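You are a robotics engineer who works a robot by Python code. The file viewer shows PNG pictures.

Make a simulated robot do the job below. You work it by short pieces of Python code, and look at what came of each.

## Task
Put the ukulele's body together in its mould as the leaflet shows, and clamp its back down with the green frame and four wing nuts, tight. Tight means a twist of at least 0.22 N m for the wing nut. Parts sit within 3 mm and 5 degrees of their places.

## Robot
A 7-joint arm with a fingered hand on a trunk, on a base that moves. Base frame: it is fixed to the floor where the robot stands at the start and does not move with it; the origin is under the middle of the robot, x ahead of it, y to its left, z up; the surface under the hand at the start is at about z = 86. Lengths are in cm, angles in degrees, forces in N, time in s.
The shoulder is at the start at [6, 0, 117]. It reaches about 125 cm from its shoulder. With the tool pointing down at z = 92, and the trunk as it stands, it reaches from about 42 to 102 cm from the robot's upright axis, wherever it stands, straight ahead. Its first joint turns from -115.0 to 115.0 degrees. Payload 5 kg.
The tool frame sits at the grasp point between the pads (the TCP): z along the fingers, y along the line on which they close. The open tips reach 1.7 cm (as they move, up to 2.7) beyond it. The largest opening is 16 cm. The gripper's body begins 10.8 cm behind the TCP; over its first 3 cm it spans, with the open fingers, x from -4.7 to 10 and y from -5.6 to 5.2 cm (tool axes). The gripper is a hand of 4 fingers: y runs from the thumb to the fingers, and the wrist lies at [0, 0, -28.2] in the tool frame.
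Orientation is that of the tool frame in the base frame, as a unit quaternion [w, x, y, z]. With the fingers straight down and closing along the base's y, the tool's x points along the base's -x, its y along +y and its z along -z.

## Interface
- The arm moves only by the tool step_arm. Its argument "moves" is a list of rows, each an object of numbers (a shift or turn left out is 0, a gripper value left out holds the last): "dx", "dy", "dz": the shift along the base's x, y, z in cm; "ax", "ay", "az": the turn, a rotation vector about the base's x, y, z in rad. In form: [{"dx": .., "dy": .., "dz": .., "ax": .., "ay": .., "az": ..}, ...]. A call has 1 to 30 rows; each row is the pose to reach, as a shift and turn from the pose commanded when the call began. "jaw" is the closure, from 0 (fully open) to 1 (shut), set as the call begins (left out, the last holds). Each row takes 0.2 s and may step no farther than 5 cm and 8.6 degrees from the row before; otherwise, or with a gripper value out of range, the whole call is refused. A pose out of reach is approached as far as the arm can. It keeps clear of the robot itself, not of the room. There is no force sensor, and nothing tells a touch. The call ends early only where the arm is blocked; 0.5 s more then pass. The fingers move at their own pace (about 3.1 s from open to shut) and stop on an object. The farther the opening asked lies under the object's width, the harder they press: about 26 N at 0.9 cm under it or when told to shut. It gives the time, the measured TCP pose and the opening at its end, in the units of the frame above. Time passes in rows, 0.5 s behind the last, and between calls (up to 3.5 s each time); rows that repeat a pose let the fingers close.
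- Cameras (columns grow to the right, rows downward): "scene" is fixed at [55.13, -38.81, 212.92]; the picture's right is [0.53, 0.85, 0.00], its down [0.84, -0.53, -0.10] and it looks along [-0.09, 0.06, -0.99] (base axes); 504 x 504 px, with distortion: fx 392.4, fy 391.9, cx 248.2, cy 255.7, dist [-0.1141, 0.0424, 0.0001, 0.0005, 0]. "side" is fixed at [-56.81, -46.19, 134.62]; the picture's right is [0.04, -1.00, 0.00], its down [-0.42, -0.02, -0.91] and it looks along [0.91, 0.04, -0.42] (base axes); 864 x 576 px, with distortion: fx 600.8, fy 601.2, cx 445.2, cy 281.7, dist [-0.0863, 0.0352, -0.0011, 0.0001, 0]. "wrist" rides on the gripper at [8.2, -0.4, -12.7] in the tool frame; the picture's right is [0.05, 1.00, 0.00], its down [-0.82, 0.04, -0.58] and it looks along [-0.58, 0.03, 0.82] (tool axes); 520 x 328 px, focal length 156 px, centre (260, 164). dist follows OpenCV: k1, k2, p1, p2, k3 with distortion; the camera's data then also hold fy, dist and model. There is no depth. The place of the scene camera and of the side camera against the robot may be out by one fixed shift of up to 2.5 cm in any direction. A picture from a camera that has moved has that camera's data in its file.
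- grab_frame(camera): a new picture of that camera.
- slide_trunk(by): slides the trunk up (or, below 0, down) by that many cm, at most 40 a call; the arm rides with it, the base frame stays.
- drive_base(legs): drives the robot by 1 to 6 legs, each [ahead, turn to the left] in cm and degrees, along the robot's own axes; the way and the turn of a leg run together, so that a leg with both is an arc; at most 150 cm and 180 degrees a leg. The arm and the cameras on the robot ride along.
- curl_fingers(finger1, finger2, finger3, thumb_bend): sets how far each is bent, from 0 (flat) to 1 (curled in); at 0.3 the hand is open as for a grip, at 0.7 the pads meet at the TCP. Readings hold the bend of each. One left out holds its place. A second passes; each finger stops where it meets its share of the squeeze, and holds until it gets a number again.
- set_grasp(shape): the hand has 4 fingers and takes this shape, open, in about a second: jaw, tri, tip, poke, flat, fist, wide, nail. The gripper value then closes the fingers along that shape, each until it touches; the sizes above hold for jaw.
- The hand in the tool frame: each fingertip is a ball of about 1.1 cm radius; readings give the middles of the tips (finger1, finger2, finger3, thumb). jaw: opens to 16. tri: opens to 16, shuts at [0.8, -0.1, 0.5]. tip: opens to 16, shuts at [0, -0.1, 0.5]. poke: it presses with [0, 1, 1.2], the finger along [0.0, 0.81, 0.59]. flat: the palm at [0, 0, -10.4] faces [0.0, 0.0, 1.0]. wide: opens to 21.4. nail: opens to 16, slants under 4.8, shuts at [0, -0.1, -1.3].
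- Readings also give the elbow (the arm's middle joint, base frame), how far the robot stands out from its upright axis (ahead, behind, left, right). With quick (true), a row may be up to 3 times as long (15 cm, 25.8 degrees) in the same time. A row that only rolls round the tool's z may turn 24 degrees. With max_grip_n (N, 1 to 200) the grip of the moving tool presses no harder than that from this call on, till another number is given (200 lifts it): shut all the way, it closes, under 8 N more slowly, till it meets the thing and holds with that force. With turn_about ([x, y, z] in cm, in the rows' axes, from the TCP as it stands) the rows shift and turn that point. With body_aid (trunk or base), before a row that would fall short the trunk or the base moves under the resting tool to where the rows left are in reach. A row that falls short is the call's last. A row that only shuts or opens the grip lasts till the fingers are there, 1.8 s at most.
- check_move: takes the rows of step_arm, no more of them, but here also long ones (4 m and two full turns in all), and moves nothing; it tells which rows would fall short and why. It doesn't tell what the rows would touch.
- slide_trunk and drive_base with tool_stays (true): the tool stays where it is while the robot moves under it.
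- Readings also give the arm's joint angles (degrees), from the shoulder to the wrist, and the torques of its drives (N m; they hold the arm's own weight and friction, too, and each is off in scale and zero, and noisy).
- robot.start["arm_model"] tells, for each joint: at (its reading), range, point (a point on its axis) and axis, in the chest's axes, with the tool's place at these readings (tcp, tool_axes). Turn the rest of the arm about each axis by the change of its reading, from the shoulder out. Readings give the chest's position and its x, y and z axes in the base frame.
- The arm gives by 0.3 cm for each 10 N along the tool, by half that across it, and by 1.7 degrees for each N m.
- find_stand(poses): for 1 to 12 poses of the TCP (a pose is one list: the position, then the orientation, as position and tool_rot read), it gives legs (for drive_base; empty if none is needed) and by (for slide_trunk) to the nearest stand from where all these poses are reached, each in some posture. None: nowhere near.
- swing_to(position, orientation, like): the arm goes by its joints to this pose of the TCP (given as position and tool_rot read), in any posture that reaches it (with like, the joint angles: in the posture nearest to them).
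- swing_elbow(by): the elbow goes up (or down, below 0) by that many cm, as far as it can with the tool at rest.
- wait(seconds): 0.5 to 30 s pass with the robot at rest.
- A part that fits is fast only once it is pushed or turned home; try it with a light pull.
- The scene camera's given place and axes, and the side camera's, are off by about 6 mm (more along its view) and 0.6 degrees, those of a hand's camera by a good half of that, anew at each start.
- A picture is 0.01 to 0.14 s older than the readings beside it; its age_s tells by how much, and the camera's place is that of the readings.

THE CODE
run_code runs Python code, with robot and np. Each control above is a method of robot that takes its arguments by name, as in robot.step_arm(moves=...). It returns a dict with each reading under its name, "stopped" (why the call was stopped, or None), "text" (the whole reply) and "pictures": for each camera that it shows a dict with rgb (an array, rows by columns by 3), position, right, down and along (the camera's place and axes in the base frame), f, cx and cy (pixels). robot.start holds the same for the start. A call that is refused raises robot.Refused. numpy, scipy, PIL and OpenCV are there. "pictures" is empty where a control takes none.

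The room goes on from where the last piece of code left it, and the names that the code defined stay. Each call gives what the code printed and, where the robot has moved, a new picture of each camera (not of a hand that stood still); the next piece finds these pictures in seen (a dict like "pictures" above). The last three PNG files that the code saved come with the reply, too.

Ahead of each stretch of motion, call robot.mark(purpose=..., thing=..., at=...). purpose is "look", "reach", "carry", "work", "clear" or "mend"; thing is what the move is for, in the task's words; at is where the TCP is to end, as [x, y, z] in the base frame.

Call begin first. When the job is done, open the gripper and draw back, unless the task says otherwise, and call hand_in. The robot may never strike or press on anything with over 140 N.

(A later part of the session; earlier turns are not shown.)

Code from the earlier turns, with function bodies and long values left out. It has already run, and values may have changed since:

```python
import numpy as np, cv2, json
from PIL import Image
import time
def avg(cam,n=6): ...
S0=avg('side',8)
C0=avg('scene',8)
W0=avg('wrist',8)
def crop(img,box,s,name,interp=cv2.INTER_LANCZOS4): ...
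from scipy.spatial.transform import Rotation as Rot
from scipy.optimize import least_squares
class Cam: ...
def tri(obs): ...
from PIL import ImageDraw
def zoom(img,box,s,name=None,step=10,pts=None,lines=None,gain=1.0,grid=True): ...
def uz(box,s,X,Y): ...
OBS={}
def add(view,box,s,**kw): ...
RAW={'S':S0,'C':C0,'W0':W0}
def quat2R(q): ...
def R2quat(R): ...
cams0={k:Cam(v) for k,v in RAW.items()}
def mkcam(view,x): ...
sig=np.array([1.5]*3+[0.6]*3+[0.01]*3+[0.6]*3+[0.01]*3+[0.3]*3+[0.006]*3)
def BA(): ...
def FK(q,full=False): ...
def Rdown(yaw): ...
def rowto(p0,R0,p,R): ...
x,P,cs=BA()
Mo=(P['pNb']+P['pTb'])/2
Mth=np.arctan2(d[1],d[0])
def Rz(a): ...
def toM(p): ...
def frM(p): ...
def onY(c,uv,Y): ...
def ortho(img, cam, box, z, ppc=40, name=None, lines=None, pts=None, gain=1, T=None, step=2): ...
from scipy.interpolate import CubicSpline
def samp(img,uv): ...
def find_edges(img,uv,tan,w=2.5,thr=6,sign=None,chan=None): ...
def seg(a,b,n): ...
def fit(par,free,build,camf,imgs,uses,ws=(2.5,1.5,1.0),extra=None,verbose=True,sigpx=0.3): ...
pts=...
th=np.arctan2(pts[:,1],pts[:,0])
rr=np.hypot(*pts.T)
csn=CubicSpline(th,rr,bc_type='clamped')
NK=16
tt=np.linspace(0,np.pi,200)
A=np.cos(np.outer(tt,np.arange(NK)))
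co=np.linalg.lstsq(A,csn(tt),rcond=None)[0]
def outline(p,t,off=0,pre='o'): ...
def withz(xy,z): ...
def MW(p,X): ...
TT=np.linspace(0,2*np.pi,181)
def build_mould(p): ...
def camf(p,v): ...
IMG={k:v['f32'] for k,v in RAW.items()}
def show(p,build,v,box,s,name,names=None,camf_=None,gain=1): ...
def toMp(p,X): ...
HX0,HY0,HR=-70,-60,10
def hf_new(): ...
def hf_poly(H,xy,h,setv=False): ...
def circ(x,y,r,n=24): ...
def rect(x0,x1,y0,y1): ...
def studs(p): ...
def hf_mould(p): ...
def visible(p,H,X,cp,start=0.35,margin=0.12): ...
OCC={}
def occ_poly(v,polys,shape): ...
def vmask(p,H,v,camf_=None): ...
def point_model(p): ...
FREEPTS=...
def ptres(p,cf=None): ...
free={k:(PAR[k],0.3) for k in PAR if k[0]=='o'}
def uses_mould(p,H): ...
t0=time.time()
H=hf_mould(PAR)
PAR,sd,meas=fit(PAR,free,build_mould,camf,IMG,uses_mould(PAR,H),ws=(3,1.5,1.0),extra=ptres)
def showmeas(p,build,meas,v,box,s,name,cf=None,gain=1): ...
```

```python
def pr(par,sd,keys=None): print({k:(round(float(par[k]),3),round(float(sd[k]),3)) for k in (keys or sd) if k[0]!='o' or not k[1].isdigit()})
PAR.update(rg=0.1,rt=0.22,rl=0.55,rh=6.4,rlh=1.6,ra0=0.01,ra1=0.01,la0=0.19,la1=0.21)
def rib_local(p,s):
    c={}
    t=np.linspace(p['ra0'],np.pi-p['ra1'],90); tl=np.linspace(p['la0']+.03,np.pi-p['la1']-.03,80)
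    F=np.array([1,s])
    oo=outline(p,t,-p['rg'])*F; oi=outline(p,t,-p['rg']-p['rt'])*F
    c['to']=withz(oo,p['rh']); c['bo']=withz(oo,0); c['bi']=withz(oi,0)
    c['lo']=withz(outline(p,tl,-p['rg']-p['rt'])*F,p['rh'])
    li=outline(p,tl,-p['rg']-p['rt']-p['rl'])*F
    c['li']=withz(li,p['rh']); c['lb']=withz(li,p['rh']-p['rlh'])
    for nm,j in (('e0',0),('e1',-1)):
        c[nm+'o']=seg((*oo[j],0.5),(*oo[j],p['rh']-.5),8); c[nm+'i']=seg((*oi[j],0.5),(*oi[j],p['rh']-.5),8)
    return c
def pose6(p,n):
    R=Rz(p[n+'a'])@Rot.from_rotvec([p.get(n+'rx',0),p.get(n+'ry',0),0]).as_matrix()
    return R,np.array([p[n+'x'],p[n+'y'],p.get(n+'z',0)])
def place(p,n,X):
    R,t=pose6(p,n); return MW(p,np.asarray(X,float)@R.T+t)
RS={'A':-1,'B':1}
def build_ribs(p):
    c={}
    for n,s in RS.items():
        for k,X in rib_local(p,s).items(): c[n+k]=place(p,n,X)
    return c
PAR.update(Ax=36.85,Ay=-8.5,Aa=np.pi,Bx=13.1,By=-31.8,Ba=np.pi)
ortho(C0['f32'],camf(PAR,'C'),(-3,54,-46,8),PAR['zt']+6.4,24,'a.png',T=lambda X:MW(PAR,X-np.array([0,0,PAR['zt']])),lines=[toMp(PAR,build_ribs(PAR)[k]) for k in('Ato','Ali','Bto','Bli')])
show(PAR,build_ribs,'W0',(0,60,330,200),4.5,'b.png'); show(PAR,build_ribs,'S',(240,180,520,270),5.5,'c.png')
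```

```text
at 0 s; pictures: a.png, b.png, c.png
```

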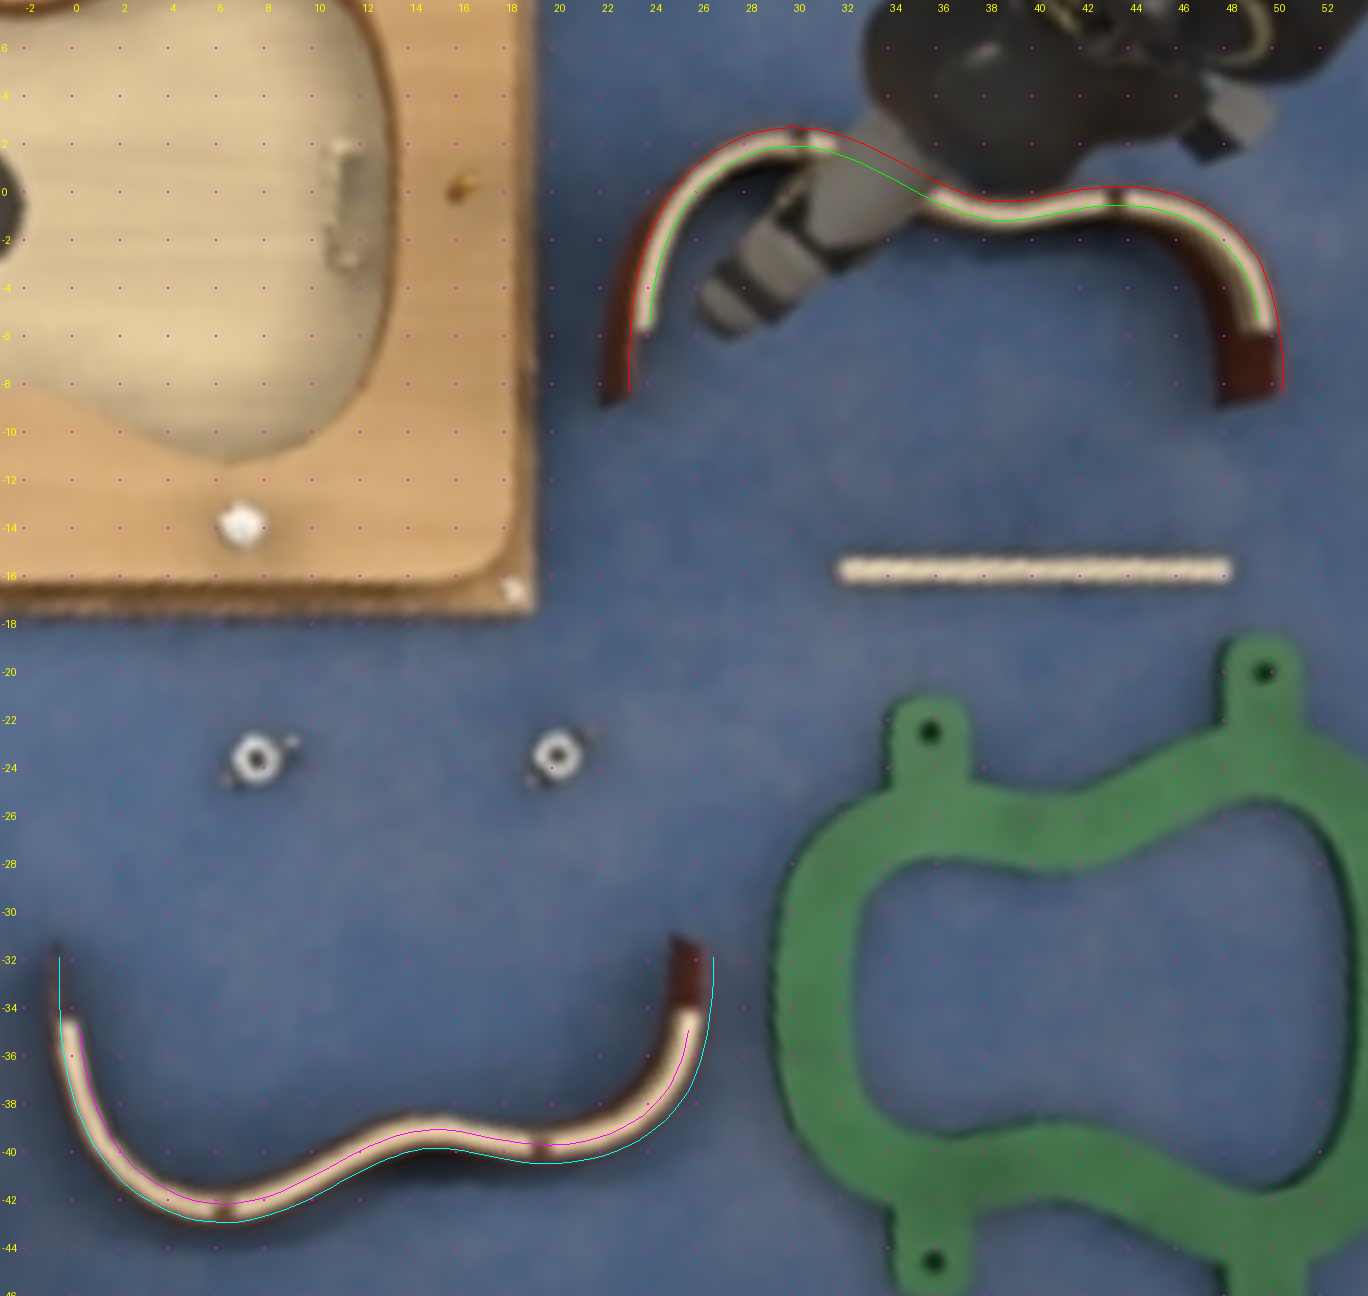

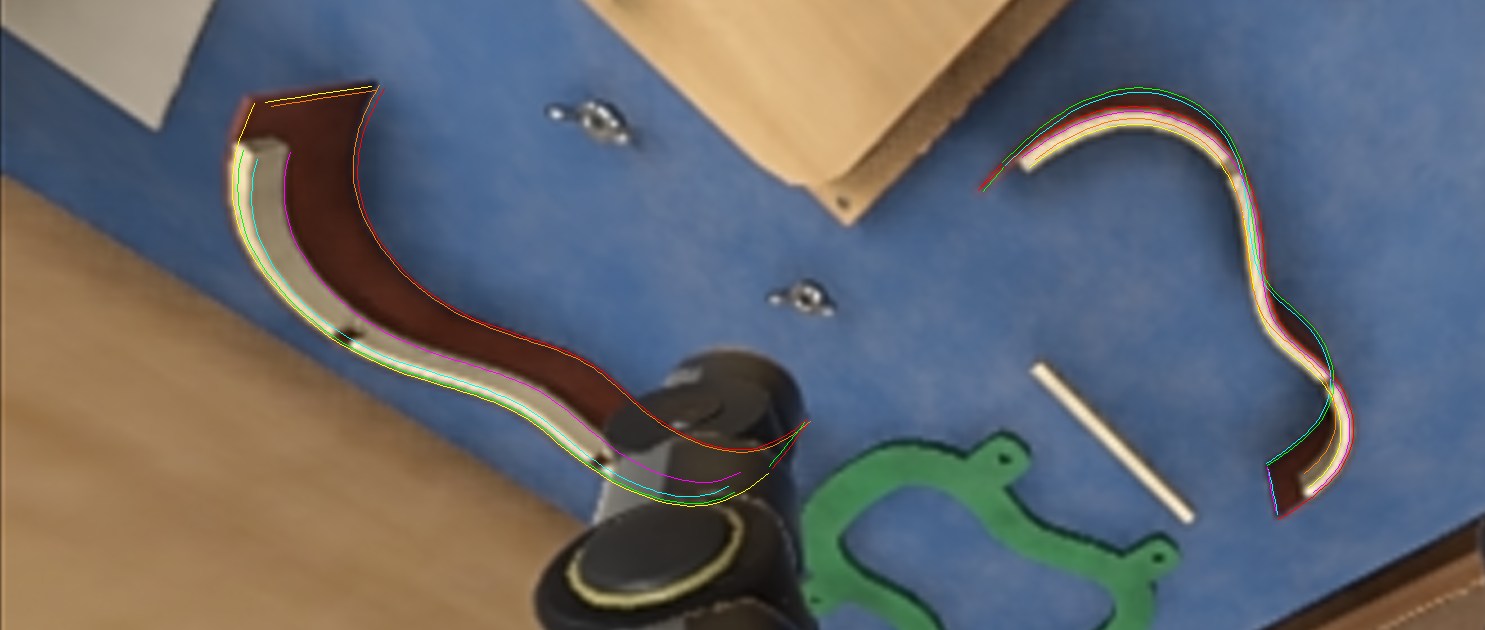

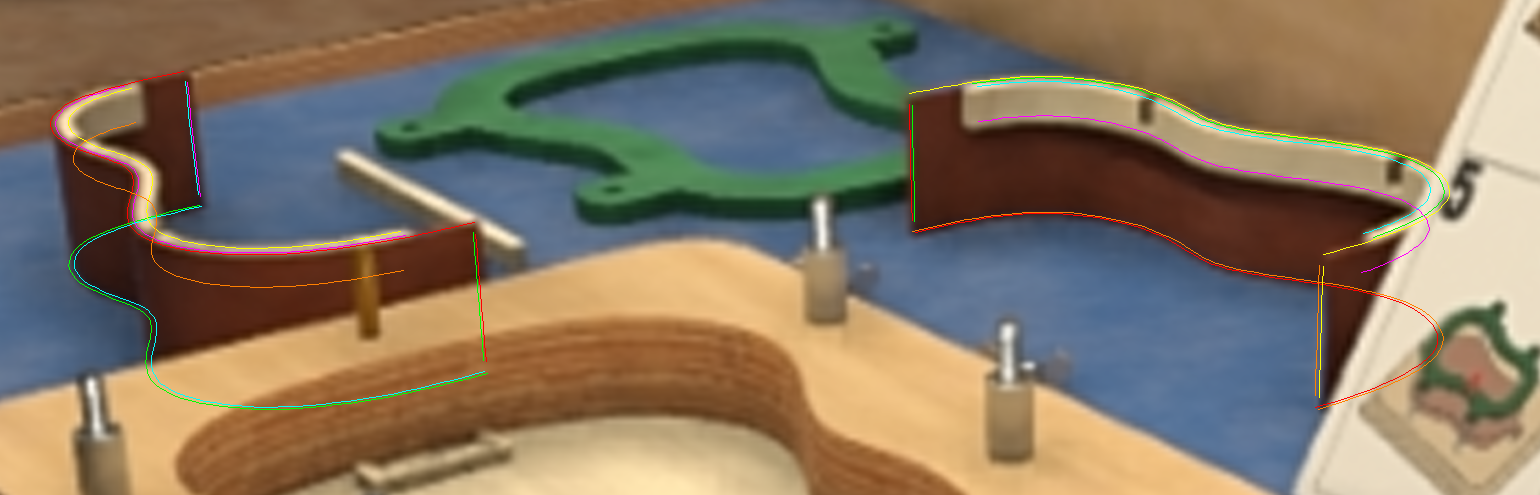

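```python
def hf_rib(p,n,H):
    s=RS[n]; t=np.linspace(p['ra0'],np.pi-p['ra1'],90); F=np.array([1,s]); R,tt=pose6(p,n)
    a=outline(p,t,-p['rg']+0.02)*F; b=outline(p,t,-p['rg']-p['rt']-0.02)*F
    poly=(withz(np.vstack([a,b[::-1]]),0)@R.T+tt)[:,:2]; hf_poly(H,poly,p['rh']+tt[2])
def rib_vis(p,n,cn,cp):
    # self-occlusion of a rib by ray/ribbon test in rib frame
    s=RS[n]; R,tt=pose6(p,n); c=(toMp(p,cp)-tt)@R; L=rib_local(p,s); X=L[cn]
    F=np.array([1,s]); t=np.linspace(p['ra0'],np.pi-p['ra1'],70); tl=np.linspace(p['la0'],np.pi-p['la1'],60)
    walls=[(outline(p,t,-p['rg']-p['rt']/2)*F,0,p['rh']),(outline(p,tl,-p['rg']-p['rt']-p['rl']+.06)*F,p['rh']-p['rlh'],p['rh'])]
    ok=np.ones(len(X),bool); d=c-X
    for W,z0,z1 in walls:
        a=W[:-1][None]; e=(W[1:]-W[:-1])[None]; o=X[:,None,:2]; dd=d[:,None,:2]
        cr=lambda u,v:u[...,0]*v[...,1]-u[...,1]*v[...,0]
        den=cr(dd,e); den=np.where(abs(den)<1e-9,1e-9,den); u=cr(a-o,e)/den; w=cr(a-o,dd)/den
        z=X[:,None,2]+u*d[:,None,2]
        ok&=~((u>0)&(u<1)&(w>=0)&(w<=1)&(z>z0)&(z<z1-0.01)).any(1)
    return ok
def sep_mask(cam,X,others,dmin):
    uv=cam.proj(X); m=np.ones(len(X),bool)
    for O in others:
        if len(O)==0: continue
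        ou=cam.proj(O); m&=np.linalg.norm(uv[:,None]-ou[None],axis=2).min(1)>dmin
    return m
def dens(X,k=5):
    t=np.arange(len(X)); u=np.linspace(0,len(X)-1,len(X)*k); return np.stack([np.interp(u,t,X[:,i]) for i in range(3)],1)
def uses_rib(p,n,v,H,cf=None,build=None):
    cf=cf or camf; cam=cf(p,v); cv_=(build or build_ribs)(p); vm=vmask(p,H,v,cf); U=[]
    V={cn:rib_vis(p,n,cn,cam.p) for cn in 'to bo bi lo li lb e0o e0i e1o e1i'.split()}
    D={cn:dens(cv_[n+cn])[np.repeat(V[cn],5)] for cn in V}
    near={'lo':['li'],'li':['lo','lb'],'lb':['li'],'to':['lo'],'bo':['lo','lb','li'],'bi':['lb','li','lo']}
    for cn in ['lo','li','lb','to','bo','bi']:
        m=V[cn]&sep_mask(cam,cv_[n+cn],[D[o] for o in near[cn]],{'lo':1.2,'li':1.2,'lb':2.0,'to':2.0,'bo':2.2,'bi':2.2}[cn])
        U.append((n+cn,v,(lambda X,uv,m=m:m&vm(X,uv)),dict(thr=12)))
    for e in('e0','e1'):
        a=cam.proj(cv_[n+e+'o']); b=cam.proj(cv_[n+e+'i']); t=cam.proj(cv_[n+'to'][3 if e=='e0' else -4])
        if np.linalg.norm(a[0]-a[-1])<6: continue
        dv=a[-1]-a[0]; nn=np.array([-dv[1],dv[0]]); nn/=np.linalg.norm(nn); sa=(a[-1]-t)@nn; sb=(b[-1]-t)@nn
        if abs(sa)<1.5: continue
        cn=e+('o' if abs(sa)>abs(sb) else 'i')
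        U.append((n+cn,v,(lambda X,uv,m=V[cn]:m&vm(X,uv)),dict(thr=12)))
    return U
occ_poly('S',[[(0,0),(130,0),(175,230),(236,232),(238,298),(200,335),(260,576),(0,576)],[(472,272),(533,126),(742,172),(722,322),(656,362)]],S0['rgb'].shape); OCC['Sx']=OCC['S']
occ_poly('C',[[(370,190),(400,170),(475,200),(475,245),(425,272),(380,268),(352,280),(343,272),(345,262),(368,250)]],C0['rgb'].shape)
PAR.update(Bx=12.9,By=-31.65,Ba=np.pi+0.01,Ay=-8.6)
for it in range(2):
    U=sum([uses_rib(PAR,n,v,H) for n in 'AB' for v in ('S','C','W0')],[])
    fr={k:(PAR[k],0.5) for k in 'Ax Ay Bx By'.split()}; fr.update(Aa=(np.pi,.05),Ba=(np.pi,.05),rg=(.1,.1),rt=(.22,.05),rl=(.55,.1),rh=(6.4,.2),rlh=(1.6,.3),ra0=(.01,.01),ra1=(.01,.01))
    PAR,sd,meas=fit(PAR,fr,build_ribs,camf,IMG,U,ws=(1.5,1.0),verbose=it==1)
pr(PAR,sd)
showmeas(PAR,build_ribs,meas,'W0',(40,60,330,200),5,'a.png');showmeas(PAR,build_ribs,meas,'S',(240,180,520,270),5.5,'b.png')
cs={v:camf(PAR,v) for v in IMG}
im1=zoom(S0['f32'],(0,80,280,420),2.5,None,step=20); im2=zoom(C0['f32'],(165,0,400,190),3.5,None,step=20)
im=Image.new('RGB',(im1.width+im2.width,im1.height)); im.paste(im1,(0,0)); im.paste(im2,(im1.width,0)); im.save('c.png')
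```

```text
Alo/S n60 m0.03 s0.21 | Ali/S n50 m-0.17 s0.13 | Alb/S n5 m-0.09 s0.11 | Ato/S n12 m-0.22 s0.36 | Abo/S n22 m0.03 s0.16 | Abi/S n4 m-0.33 s0.11 | Ae0o/S n3 m-0.78 s0.10 | Ae1i/S n8 m-0.13 s0.12 | Alo/C n49 m-0.01 s0.10 | Ali/C n32 m-0.04 s0.14 | Alb/C n9 m0.10 s0.08 | Ato/C n11 m-0.00 s0.56 | Abo/C n19 m-0.07 s0.17 | Abi/C n19 m-0.10 s0.09 | Ae1o/C n8 m-0.07 s0.05 | Alo/W0 n80 m0.08 s0.17 | Ali/W0 n56 m0.13 s0.19 | Alb/W0 n8 m0.06 s0.14 | Ato/W0 n10 m-0.20 s0.29 | Abo/W0 n44 m-0.02 s0.10 | Abi/W0 n13 m0.18 s0.09 | Ae1i/W0 n8 m0.10 s0.09 | Blo/S n19 m-0.14 s0.10 | Bli/S n21 m0.22 s0.08 | Blb/S n57 m0.08 s0.12 | Bto/S n11 m0.27 s0.42 | Bbo/S n1 m0.38 s0.00 | Bbi/S n53 m0.20 s0.13 | Be0i/S n6 m-0.02 s0.12 | Be1o/S n8 m-0.17 s0.10 | Blo/C n80 m-0.06 s0.13 | Bli/C n16 m0.02 s0.32 | Bto/C n9 m0.51 s0.46 | Bbo/C n3 m0.63 s0.24 | Bbi/C n12 m0.09 s0.23 | Blo/W0 n54 m-0.10 s0.08 | Bli/W0 n54 m0.04 s0.06 | Blb/W0 n52 m-0.10 s0.08 | Bto/W0 n6 m-0.72 s0.12 | Bbi/W0 n54 m0.18 s0.15 | Be0o/W0 n8 m0.04 s0.13 | 
{'Ax': (36.774, 0.008), 'Ay': (-8.493, 0.011), 'Bx': (12.754, 0.009), 'By': (-31.711, 0.013), 'Aa': (3.141, 0.001), 'Ba': (3.157, 0.001), 'rg': (0.135, 0.011), 'rt': (0.172, 0.011), 'rl': (0.71, 0.008), 'rh': (6.443, 0.008), 'rlh': (1.72, 0.011), 'ra0': (0.003, 0.002), 'ra1': (-0.0, 0.002)}
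at 0 s; pictures: a.png, b.png, c.png
```

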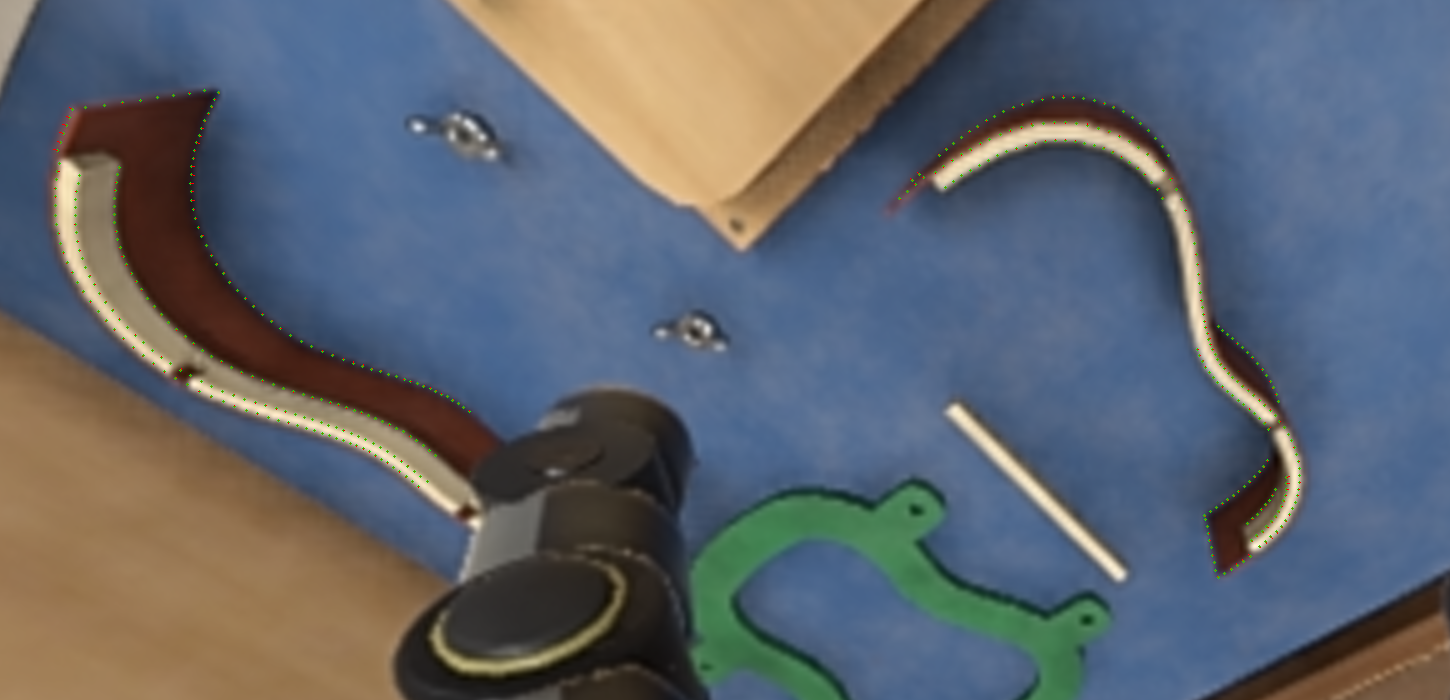

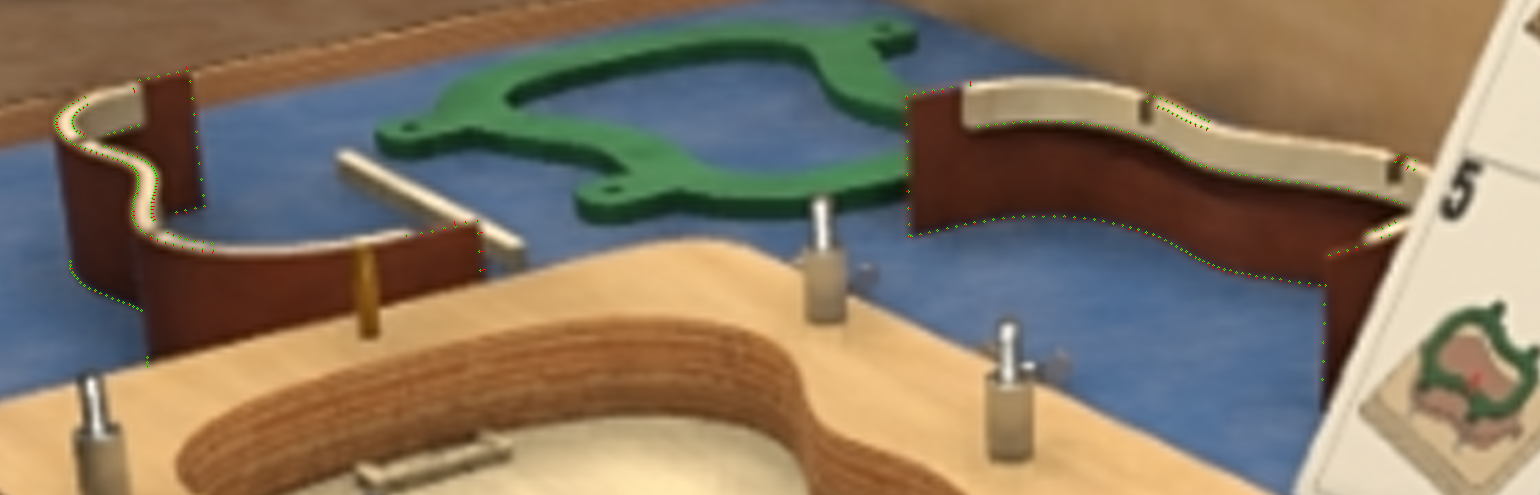

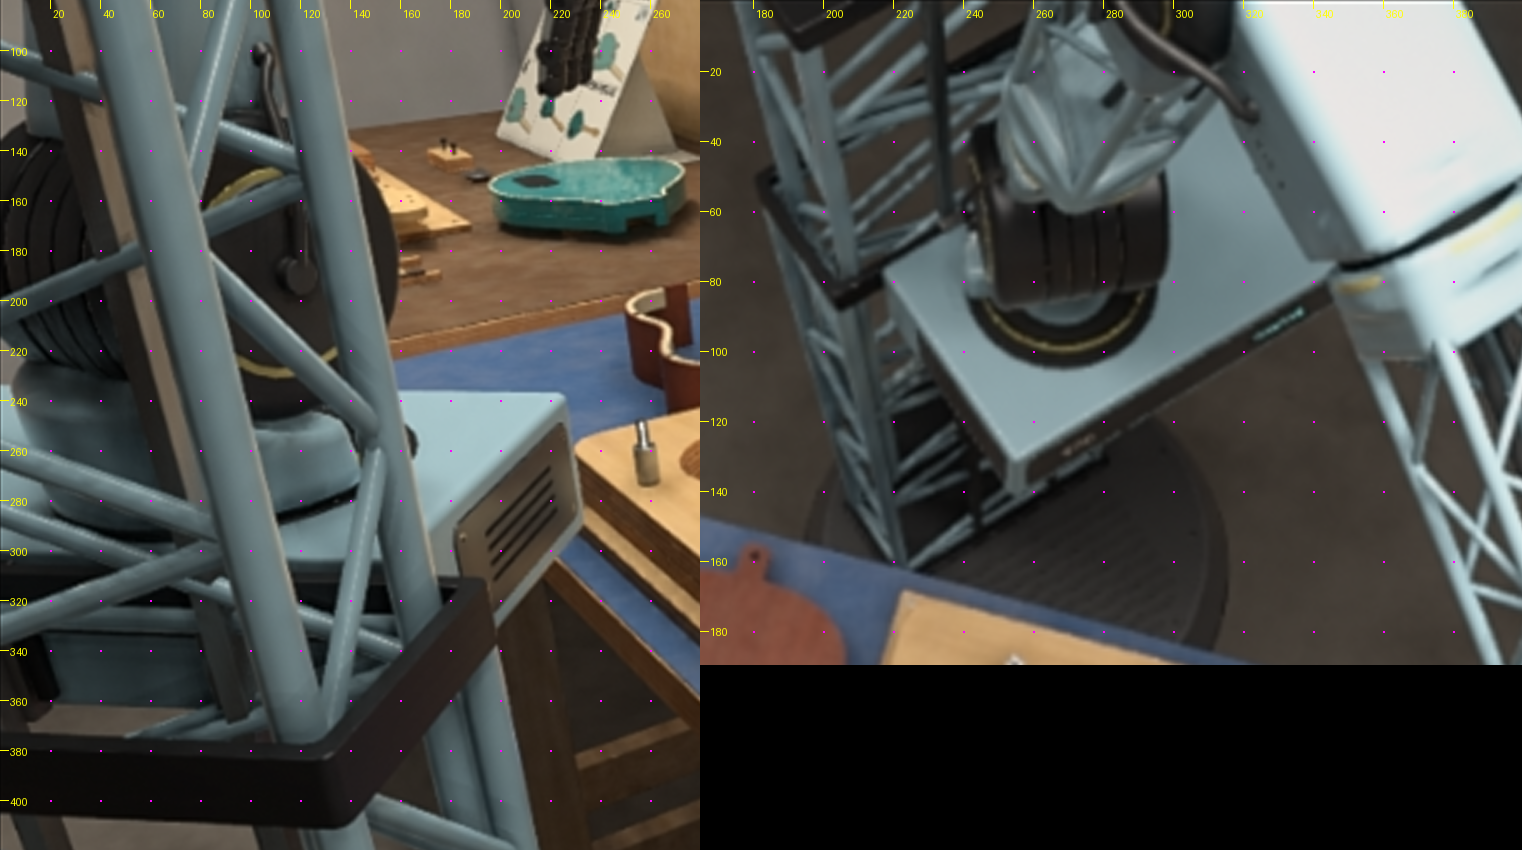

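```python
from scipy.ndimage import gaussian_filter1d
PAR.update(rg=0.13,rt=0.22,rl=0.65,ra0=0.003,ra1=0.003)
CMD={'p':np.array([63.68,-4.41,116.57]),'R':Rdown(0.0)}
LOG=[]; LAST=dict(robot.start)
def Rof(psi,a=0,b=0):
    # psi: yaw of tool y against the mould's Y (deg); a,b: lean about the mould's X,Y (deg)
    Rm=Rz(PAR['mth']); return Rm@Rot.from_rotvec(np.radians([a,b,0])).as_matrix()@Rdown(psi)
def psi_of(R,near=None):
    A=Rz(PAR['mth']).T@R; z=A[:,2]; ax=np.cross([0,0,-1],z); s=np.linalg.norm(ax)
    rv=ax/s*np.arctan2(s,-z[2]) if s>1e-9 else np.zeros(3)
    B=Rot.from_rotvec(-rv).as_matrix()@A; psi=np.degrees(np.arctan2(-B[0,1],B[1,1]))
    if near is not None: psi+=360*np.round((near-psi)/360)
    return psi,np.degrees(rv[0]),np.degrees(rv[1])
CMD['psi']=-41.6
def cur6():
    return np.r_[toMp(PAR,CMD['p']),psi_of(CMD['R'],CMD['psi'])]
def meas6(r=None):
    r=r or LAST; return np.r_[toMp(PAR,r['position']),psi_of(quat2R(r['tool_rot']),CMD['psi'])]
def full6(w):
    w=list(w); return np.array(w+[0]*(6-len(w)),float)
def plan(wps,v=4.0,w=8.0,blend=0.8,ramp=2.0,vend=None,start=None):
    Wp=np.array([cur6() if start is None else start]+[full6(a) for a in wps])
    d=np.diff(Wp,axis=0); L=np.maximum(np.linalg.norm(d[:,:3],axis=1)/v,np.linalg.norm(d[:,3:],axis=1)/w)+1e-6
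    s=np.r_[0,np.cumsum(L)]; N=max(int(s[-1]*20),20); u=np.linspace(0,s[-1],N)
    Q=np.stack([np.interp(u,s,Wp[:,i]) for i in range(6)],1)
    if blend>0 and len(wps)>1:
        k=min(int(4*blend*N/s[-1])+1,N-1); E=np.vstack([2*Q[0]-Q[k:0:-1],Q,2*Q[-1]-Q[-2:-k-2:-1]])
        Q=gaussian_filter1d(E,blend*N/s[-1],axis=0,mode='nearest')[k:k+N]; Q[0]=Wp[0]; Q[-1]=Wp[-1]
    d=np.diff(Q,axis=0); L=np.maximum(np.linalg.norm(d[:,:3],axis=1)/v,np.linalg.norm(d[:,3:],axis=1)/w)+1e-9; s=np.r_[0,np.cumsum(L)]
    ra=min(ramp,np.sqrt(s[-1]*ramp)); n=int(np.ceil(s[-1]+ramp if s[-1]>ramp else 2*ra)); n=max(n,1)
    tt=np.linspace(0,n,n*50+1); vel=np.minimum(1,np.minimum(tt,n-tt)/max(min(ramp,n/2),1e-6)); ss=np.r_[0,np.cumsum((vel[1:]+vel[:-1])/2)]; ss*=s[-1]/ss[-1]
    return np.stack([np.interp(ss[50::50],s,Q[:,i]) for i in range(6)],1)
def rows_of(Q):
    rows=[]; prev=np.zeros(3)
    for q in Q:
        p=MW(PAR,q[:3]); R=Rof(*q[3:]); a=Rot.from_matrix(R@CMD['R'].T).as_rotvec(); n=np.linalg.norm(a)
        if n>1e-6:
            c=[a/n*(n+2*np.pi*k) for k in(-2,-1,0,1)]; a=min(c,key=lambda z:np.linalg.norm(z-prev))
        prev=a; d=p-CMD['p']
        rows.append(dict(dx=round(float(d[0]),4),dy=round(float(d[1]),4),dz=round(float(d[2]),4),ax=round(float(a[0]),6),ay=round(float(a[1]),6),az=round(float(a[2]),6)))
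    return rows
def note_read(r,tag='',show=True):
    global LAST
    LAST=r; LOG.append({k:v for k,v in r.items() if k not in('pictures',)}|{'tag':tag,'cmd':cur6().copy()})
    if show: print(tag,'t%.1f'%r['t'],'M',meas6(r).round(2),'err',(meas6(r)-cur6()).round(2),'gap',r['finger_gap'],'q',r['joint angles'],'tau',r['joint torques'],'STOP '+str(r['stopped']) if r['stopped'] else '')
def run(Q,tag='',show=True,**kw):
    Q=np.atleast_2d(Q)
    for i in range(0,len(Q),30):
        q=Q[i:i+30]; r=robot.step_arm(moves=rows_of(q),**kw); kw.pop('jaw',None)
        if r['stopped']:
            print(r['text']); CMD.update(p=np.array(r['position']),R=quat2R(r['tool_rot'])); note_read(r,tag); raise RuntimeError('stopped')
        CMD.update(p=MW(PAR,q[-1,:3]),R=Rof(*q[-1,3:]),psi=q[-1,3])
    note_read(r,tag,show); return r
def go(wps,tag='',v=4.0,w=8.0,blend=0.8,ramp=2.0,hold=0,show=True,**kw):
    Q=plan(wps,v,w,blend,ramp)
    if hold: Q=np.vstack([Q]+[Q[-1:]]*hold)
    return run(Q,tag,show,**kw)
def chk(wps,**kw):
    Q=plan(wps,**kw); idx=np.unique(np.linspace(0,len(Q)-1,min(len(Q),30)).round().astype(int))
    r=robot.check_move(moves=rows_of(Q[idx])); print(len(Q),'rows:',r['text'].split('\n')[0]); return Q
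def mark(purpose,thing,q): robot.mark(purpose=purpose,thing=thing,at=[round(float(a),1) for a in MW(PAR,np.array(q[:3],float))])
def snap(name,cams='W',n=4):
    for c in cams:
        q=avg({'W':'wrist','S':'side','C':'scene'}[c],n); k=c+name
        q['read']={a:LAST[a] for a in('position','tool_rot','fingertips','finger_gap','bend','shape','joint angles','chest position')}
        RAW[k]=q; IMG[k]=q['f32']; cams0[k]=Cam(q)
# grip on the rib (near-side version, s=+1): tool y points outward
t=np.linspace(0.8,2.6,800); Oo=outline(PAR,t,-PAR['rg']+1.1); Oi=outline(PAR,t,-PAR['rg']-PAR['rt']-PAR['rl']-1.1)
for X0 in(-2.6,-2.2,-1.8,-1.4,-1.0):
    i=np.argmin(abs(Oi[:,0]-X0)); th_=Oi[i]
    best=None
    for a in np.radians(np.arange(-10,20,0.25)):
        ex=np.array([np.cos(a),np.sin(a)]); ey=np.array([-np.sin(a),np.cos(a)]); u=(Oo-th_)@ex; vv=(Oo-th_)@ey
        f=[np.interp(k,u[::-1],vv[::-1]) for k in(-3,0,3)]
        if best is None or abs(f[0]-f[2])<best[0]: best=(abs(f[0]-f[2]),a,f,ex,ey)
    _,a,f,ex,ey=best; d=Oi[i-3]-Oi[i+3]
    tcp=th_+ey*(f[0]/2+0.1); st_=np.array([PAR['sNx'],PAR['sNy']])-tcp
    print(X0,'yaw %.1f slope %.1f'%(np.degrees(a),np.degrees(np.arctan2(d[1],d[0]))),np.round(f,2),'tcp',tcp,'stud in tool',st_@ex,st_@ey)
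print(cur6(),meas6())
```

```text
-2.6 yaw 1.5 slope -4.2 [3.71 3.1  3.71] tcp [-2.648  8.036] stud in tool -4.7285559136768445 3.5888399749688555
-2.2 yaw 3.2 slope -0.9 [3.79 3.08 3.78] tcp [-2.306  8.055] stud in tool -4.959881553346949 3.7320674212241407
-1.8 yaw 5.0 slope 2.8 [3.84 3.07 3.84] tcp [-1.962  8.083] stud in tool -5.188379115840942 3.884200023187039
-1.4 yaw 6.8 slope 6.3 [3.87 3.07 3.86] tcp [-1.651  8.121] stud in tool -5.380407786611953 4.039142377166602
-1.0 yaw 8.8 slope 10.2 [3.88 3.07 3.86] tcp [-1.302  8.176] stud in tool -5.589593912827091 4.223594274955943
[ 28.542  -0.186  30.65  -41.578   0.      0.   ] [ 28.564  -0.192  30.66  -41.578   0.086  -0.076]
at 0 s; pictures: none, as the robot has not moved
```

```python
GL={'B':(np.array([-1.65,8.12]),6.8),'A':(np.array([-1.65,-8.12]),-186.8)}
def rib_grasp(n):
    R,t=pose6(PAR,n); xy,ps=GL[n]; return (R@np.r_[xy,0]+t)[:2],ps+np.degrees(PAR[n+'a'])
xy,ps=rib_grasp('A'); print(xy,ps)
mark('reach','first rib (side)',[*xy,6.3])
r=go([[xy[0],xy[1],18,ps],[xy[0],xy[1],11.0,ps]],'hoverA',jaw=0.74,v=3.0)
print(r['text'])
snap('1','WSC')
zoom(IMG['W1'],(0,0,520,328),2.5,'a.png',grid=False)
zoom(IMG['S1'],(200,60,400,260),5,'b.png',gain=1.4)
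```

```text
[38.428 -0.374] -6.83324437431682
hoverA t2.5 M [38.47 -0.33 11.02 -6.92  0.    0.  ] err [ 0.04  0.04  0.02 -0.08  0.    0.  ] gap 4.52 q [16.3, 35.5, 23.9, 104.4, -19.7, 44.2, -106.6] tau [-1.09, -35.15, 5.52, -10.47, -0.53, 0.2, 0.26] 
t: 2.5
position: [71.2, 2.07, 96.94]
tool_rot: [0.0, -0.298, 0.955, 0.0]
finger_gap: 4.52
shape: jaw
bend: [0.6, 0.6, 0.6, 0.58]
fingertips: [[3.03, 3.03, 0.68], [-0.08, 2.99, 0.59], [-2.98, 2.98, 0.6], [0.04, -3.63, 0.43]]
joint angles: [16.3, 35.5, 23.9, 104.4, -19.7, 44.2, -106.6]
joint torques: [-1.09, -35.15, 5.52, -10.47, -0.53, 0.2, 0.26]
elbow: [37.36, -7.48, 155.26]
joints allow a turn about the tool's z of: [340.0, -100.0]
trunk travel left (down, up): [-52.5, 46.5]
robot x, y, heading: [0.07, 0.01, 0.1]
stands out: [77.7, 31.0, 35.0, 35.0]
chest position: [0.11, 0.08, 117.04]
chest axes: [[1.0, 0.0, -0.0002], [0.0, 1.0, -0.0001], [0.0002, 0.0001, 1.0]]
at 2 s; pictures: scene, wrist, side, a.png, b.png
```

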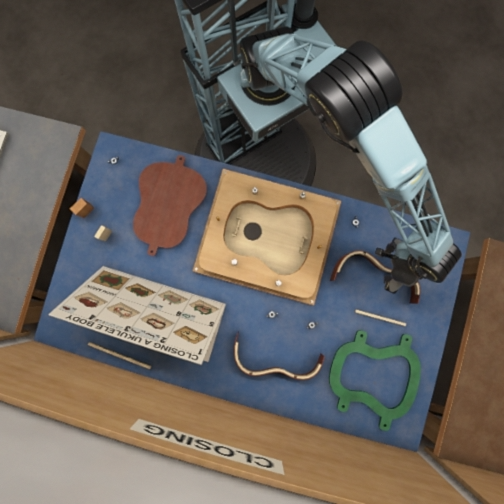

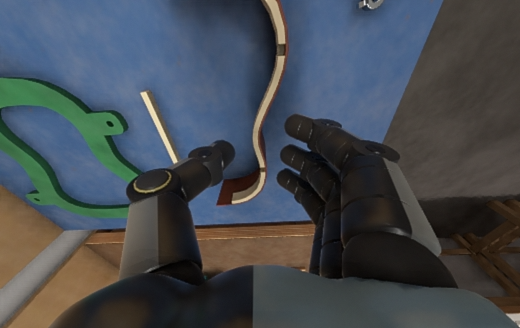

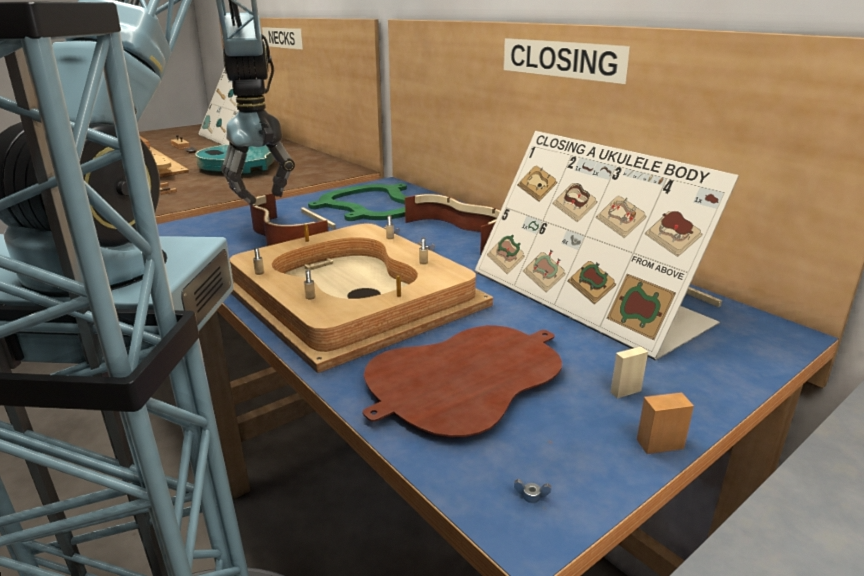

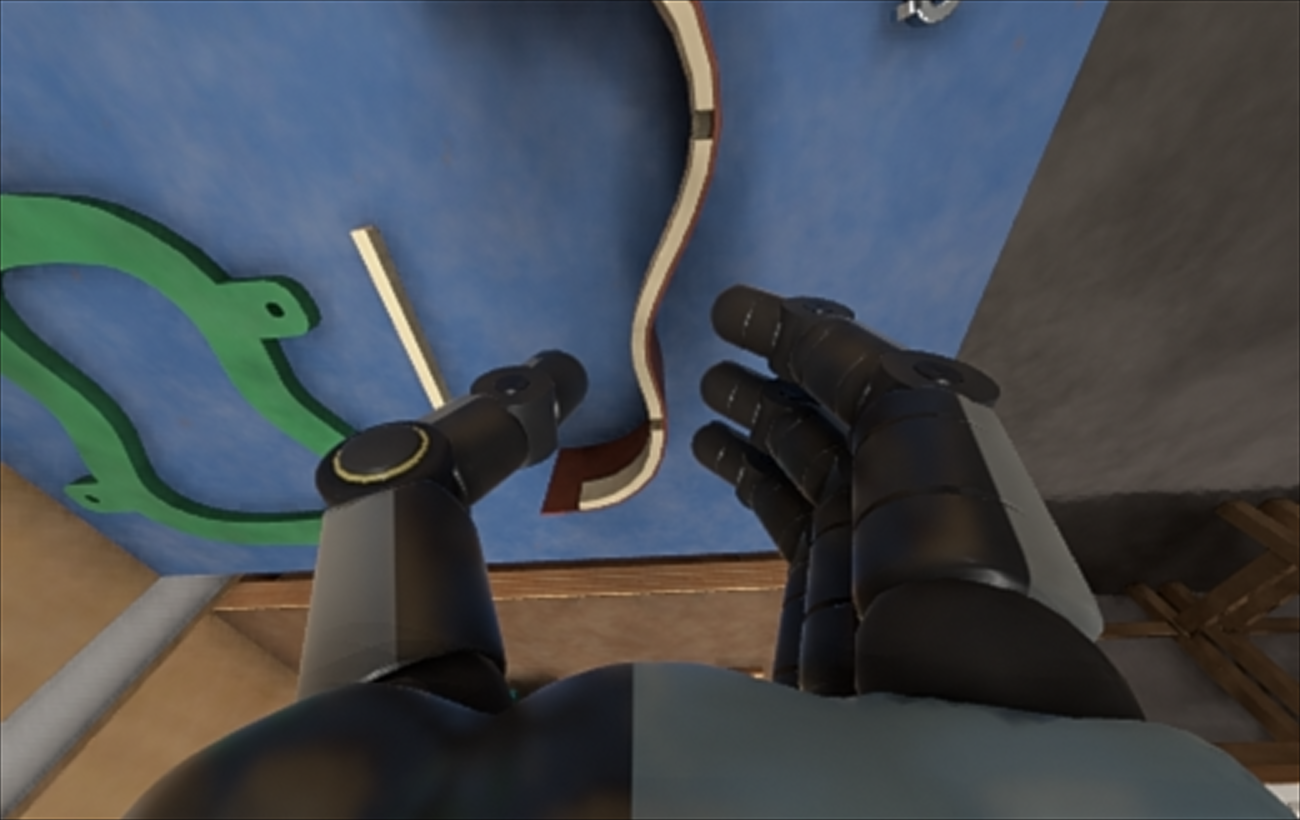

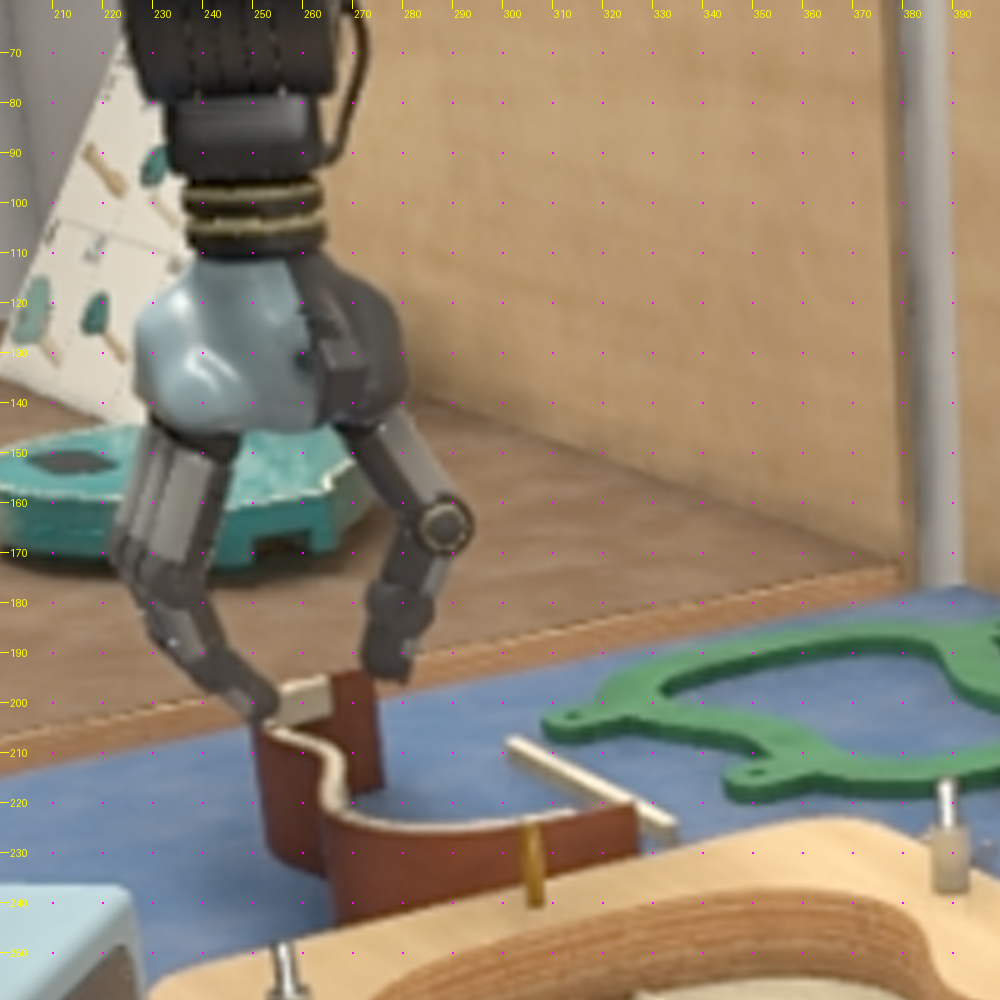

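```python
def camf(p,v):
    xx=np.array([p['c%d'%i] for i in range(21)])
    if v[0] in 'SC': return mkcam(v[0],xx)
    c=mkcam(v,xx)
    if v+'dx' in p:
        c.p=c.p+np.array([p[v+'dx'],p[v+'dy'],p[v+'dz']]); c.R=Rot.from_rotvec([p[v+'rx'],p[v+'ry'],p[v+'rz']]).as_matrix()@c.R
    return c
def viewfree(v,sp=0.04,sr=0.0012):
    for k in('dx','dy','dz','rx','ry','rz'): PAR.setdefault(v+k,0.0)
    return {v+k:(0,sp if k[0]=='d' else sr) for k in('dx','dy','dz','rx','ry','rz')}
def toolpose(v):
    rd=RAW[v]['read']; return np.array(rd['position']),quat2R(rd['tool_rot'])
RAW['W0']['read']={a:robot.start[a] for a in('position','tool_rot','fingertips','finger_gap','bend','shape','joint angles','chest position')}
for v in('W0','W1'):
    p_,R_=toolpose(v); c=cams0[v]; print(R_.T@(c.p-p_),(c.R@R_).round(4))
def sphere_sil(cen,r,cp,n=25):
    d=cen-cp; L=np.linalg.norm(d); d/=L; a=np.cross(d,[0.1,0.2,1]); a/=np.linalg.norm(a); b=np.cross(d,a); t=np.linspace(0,2*np.pi,n)
    return cen-d*r*r/L+r*np.sqrt(1-r*r/L/L)*(np.outer(np.cos(t),a)+np.outer(np.sin(t),b))
def build_all(p): 
    c=build_mould(p); c.update(build_ribs(p)); return c
def tips_lines(v,cam,rad=1.1):
    p_,R_=toolpose(v); return [cam.proj(sphere_sil(p_+R_@np.array(f),rad,cam.p)) for f in RAW[v]['read']['fingertips']]
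c=camf(PAR,'W1'); cv_=build_ribs(PAR)
zoom(IMG['W1'],(180,0,380,220),5.5,'a.png',lines=[c.proj(cv_[k]) for k in('Ato','Alo','Ali','Abi')]+tips_lines('W1',c),gain=1.6)
c=camf(PAR,'S1'); zoom(IMG['S1'],(215,130,305,225),10,'b.png',lines=tips_lines('S1',c),gain=1.6)
```

```text
[  8.14   -0.475 -12.631] [[ 0.053  0.999  0.   ]
 [-0.816  0.044 -0.577]
 [-0.576  0.031  0.817]]
[  8.101  -0.429 -12.76 ] [[ 0.051  0.999 -0.001]
 [-0.816  0.041 -0.577]
 [-0.576  0.03   0.817]]
at 2 s; pictures: a.png, b.png
```

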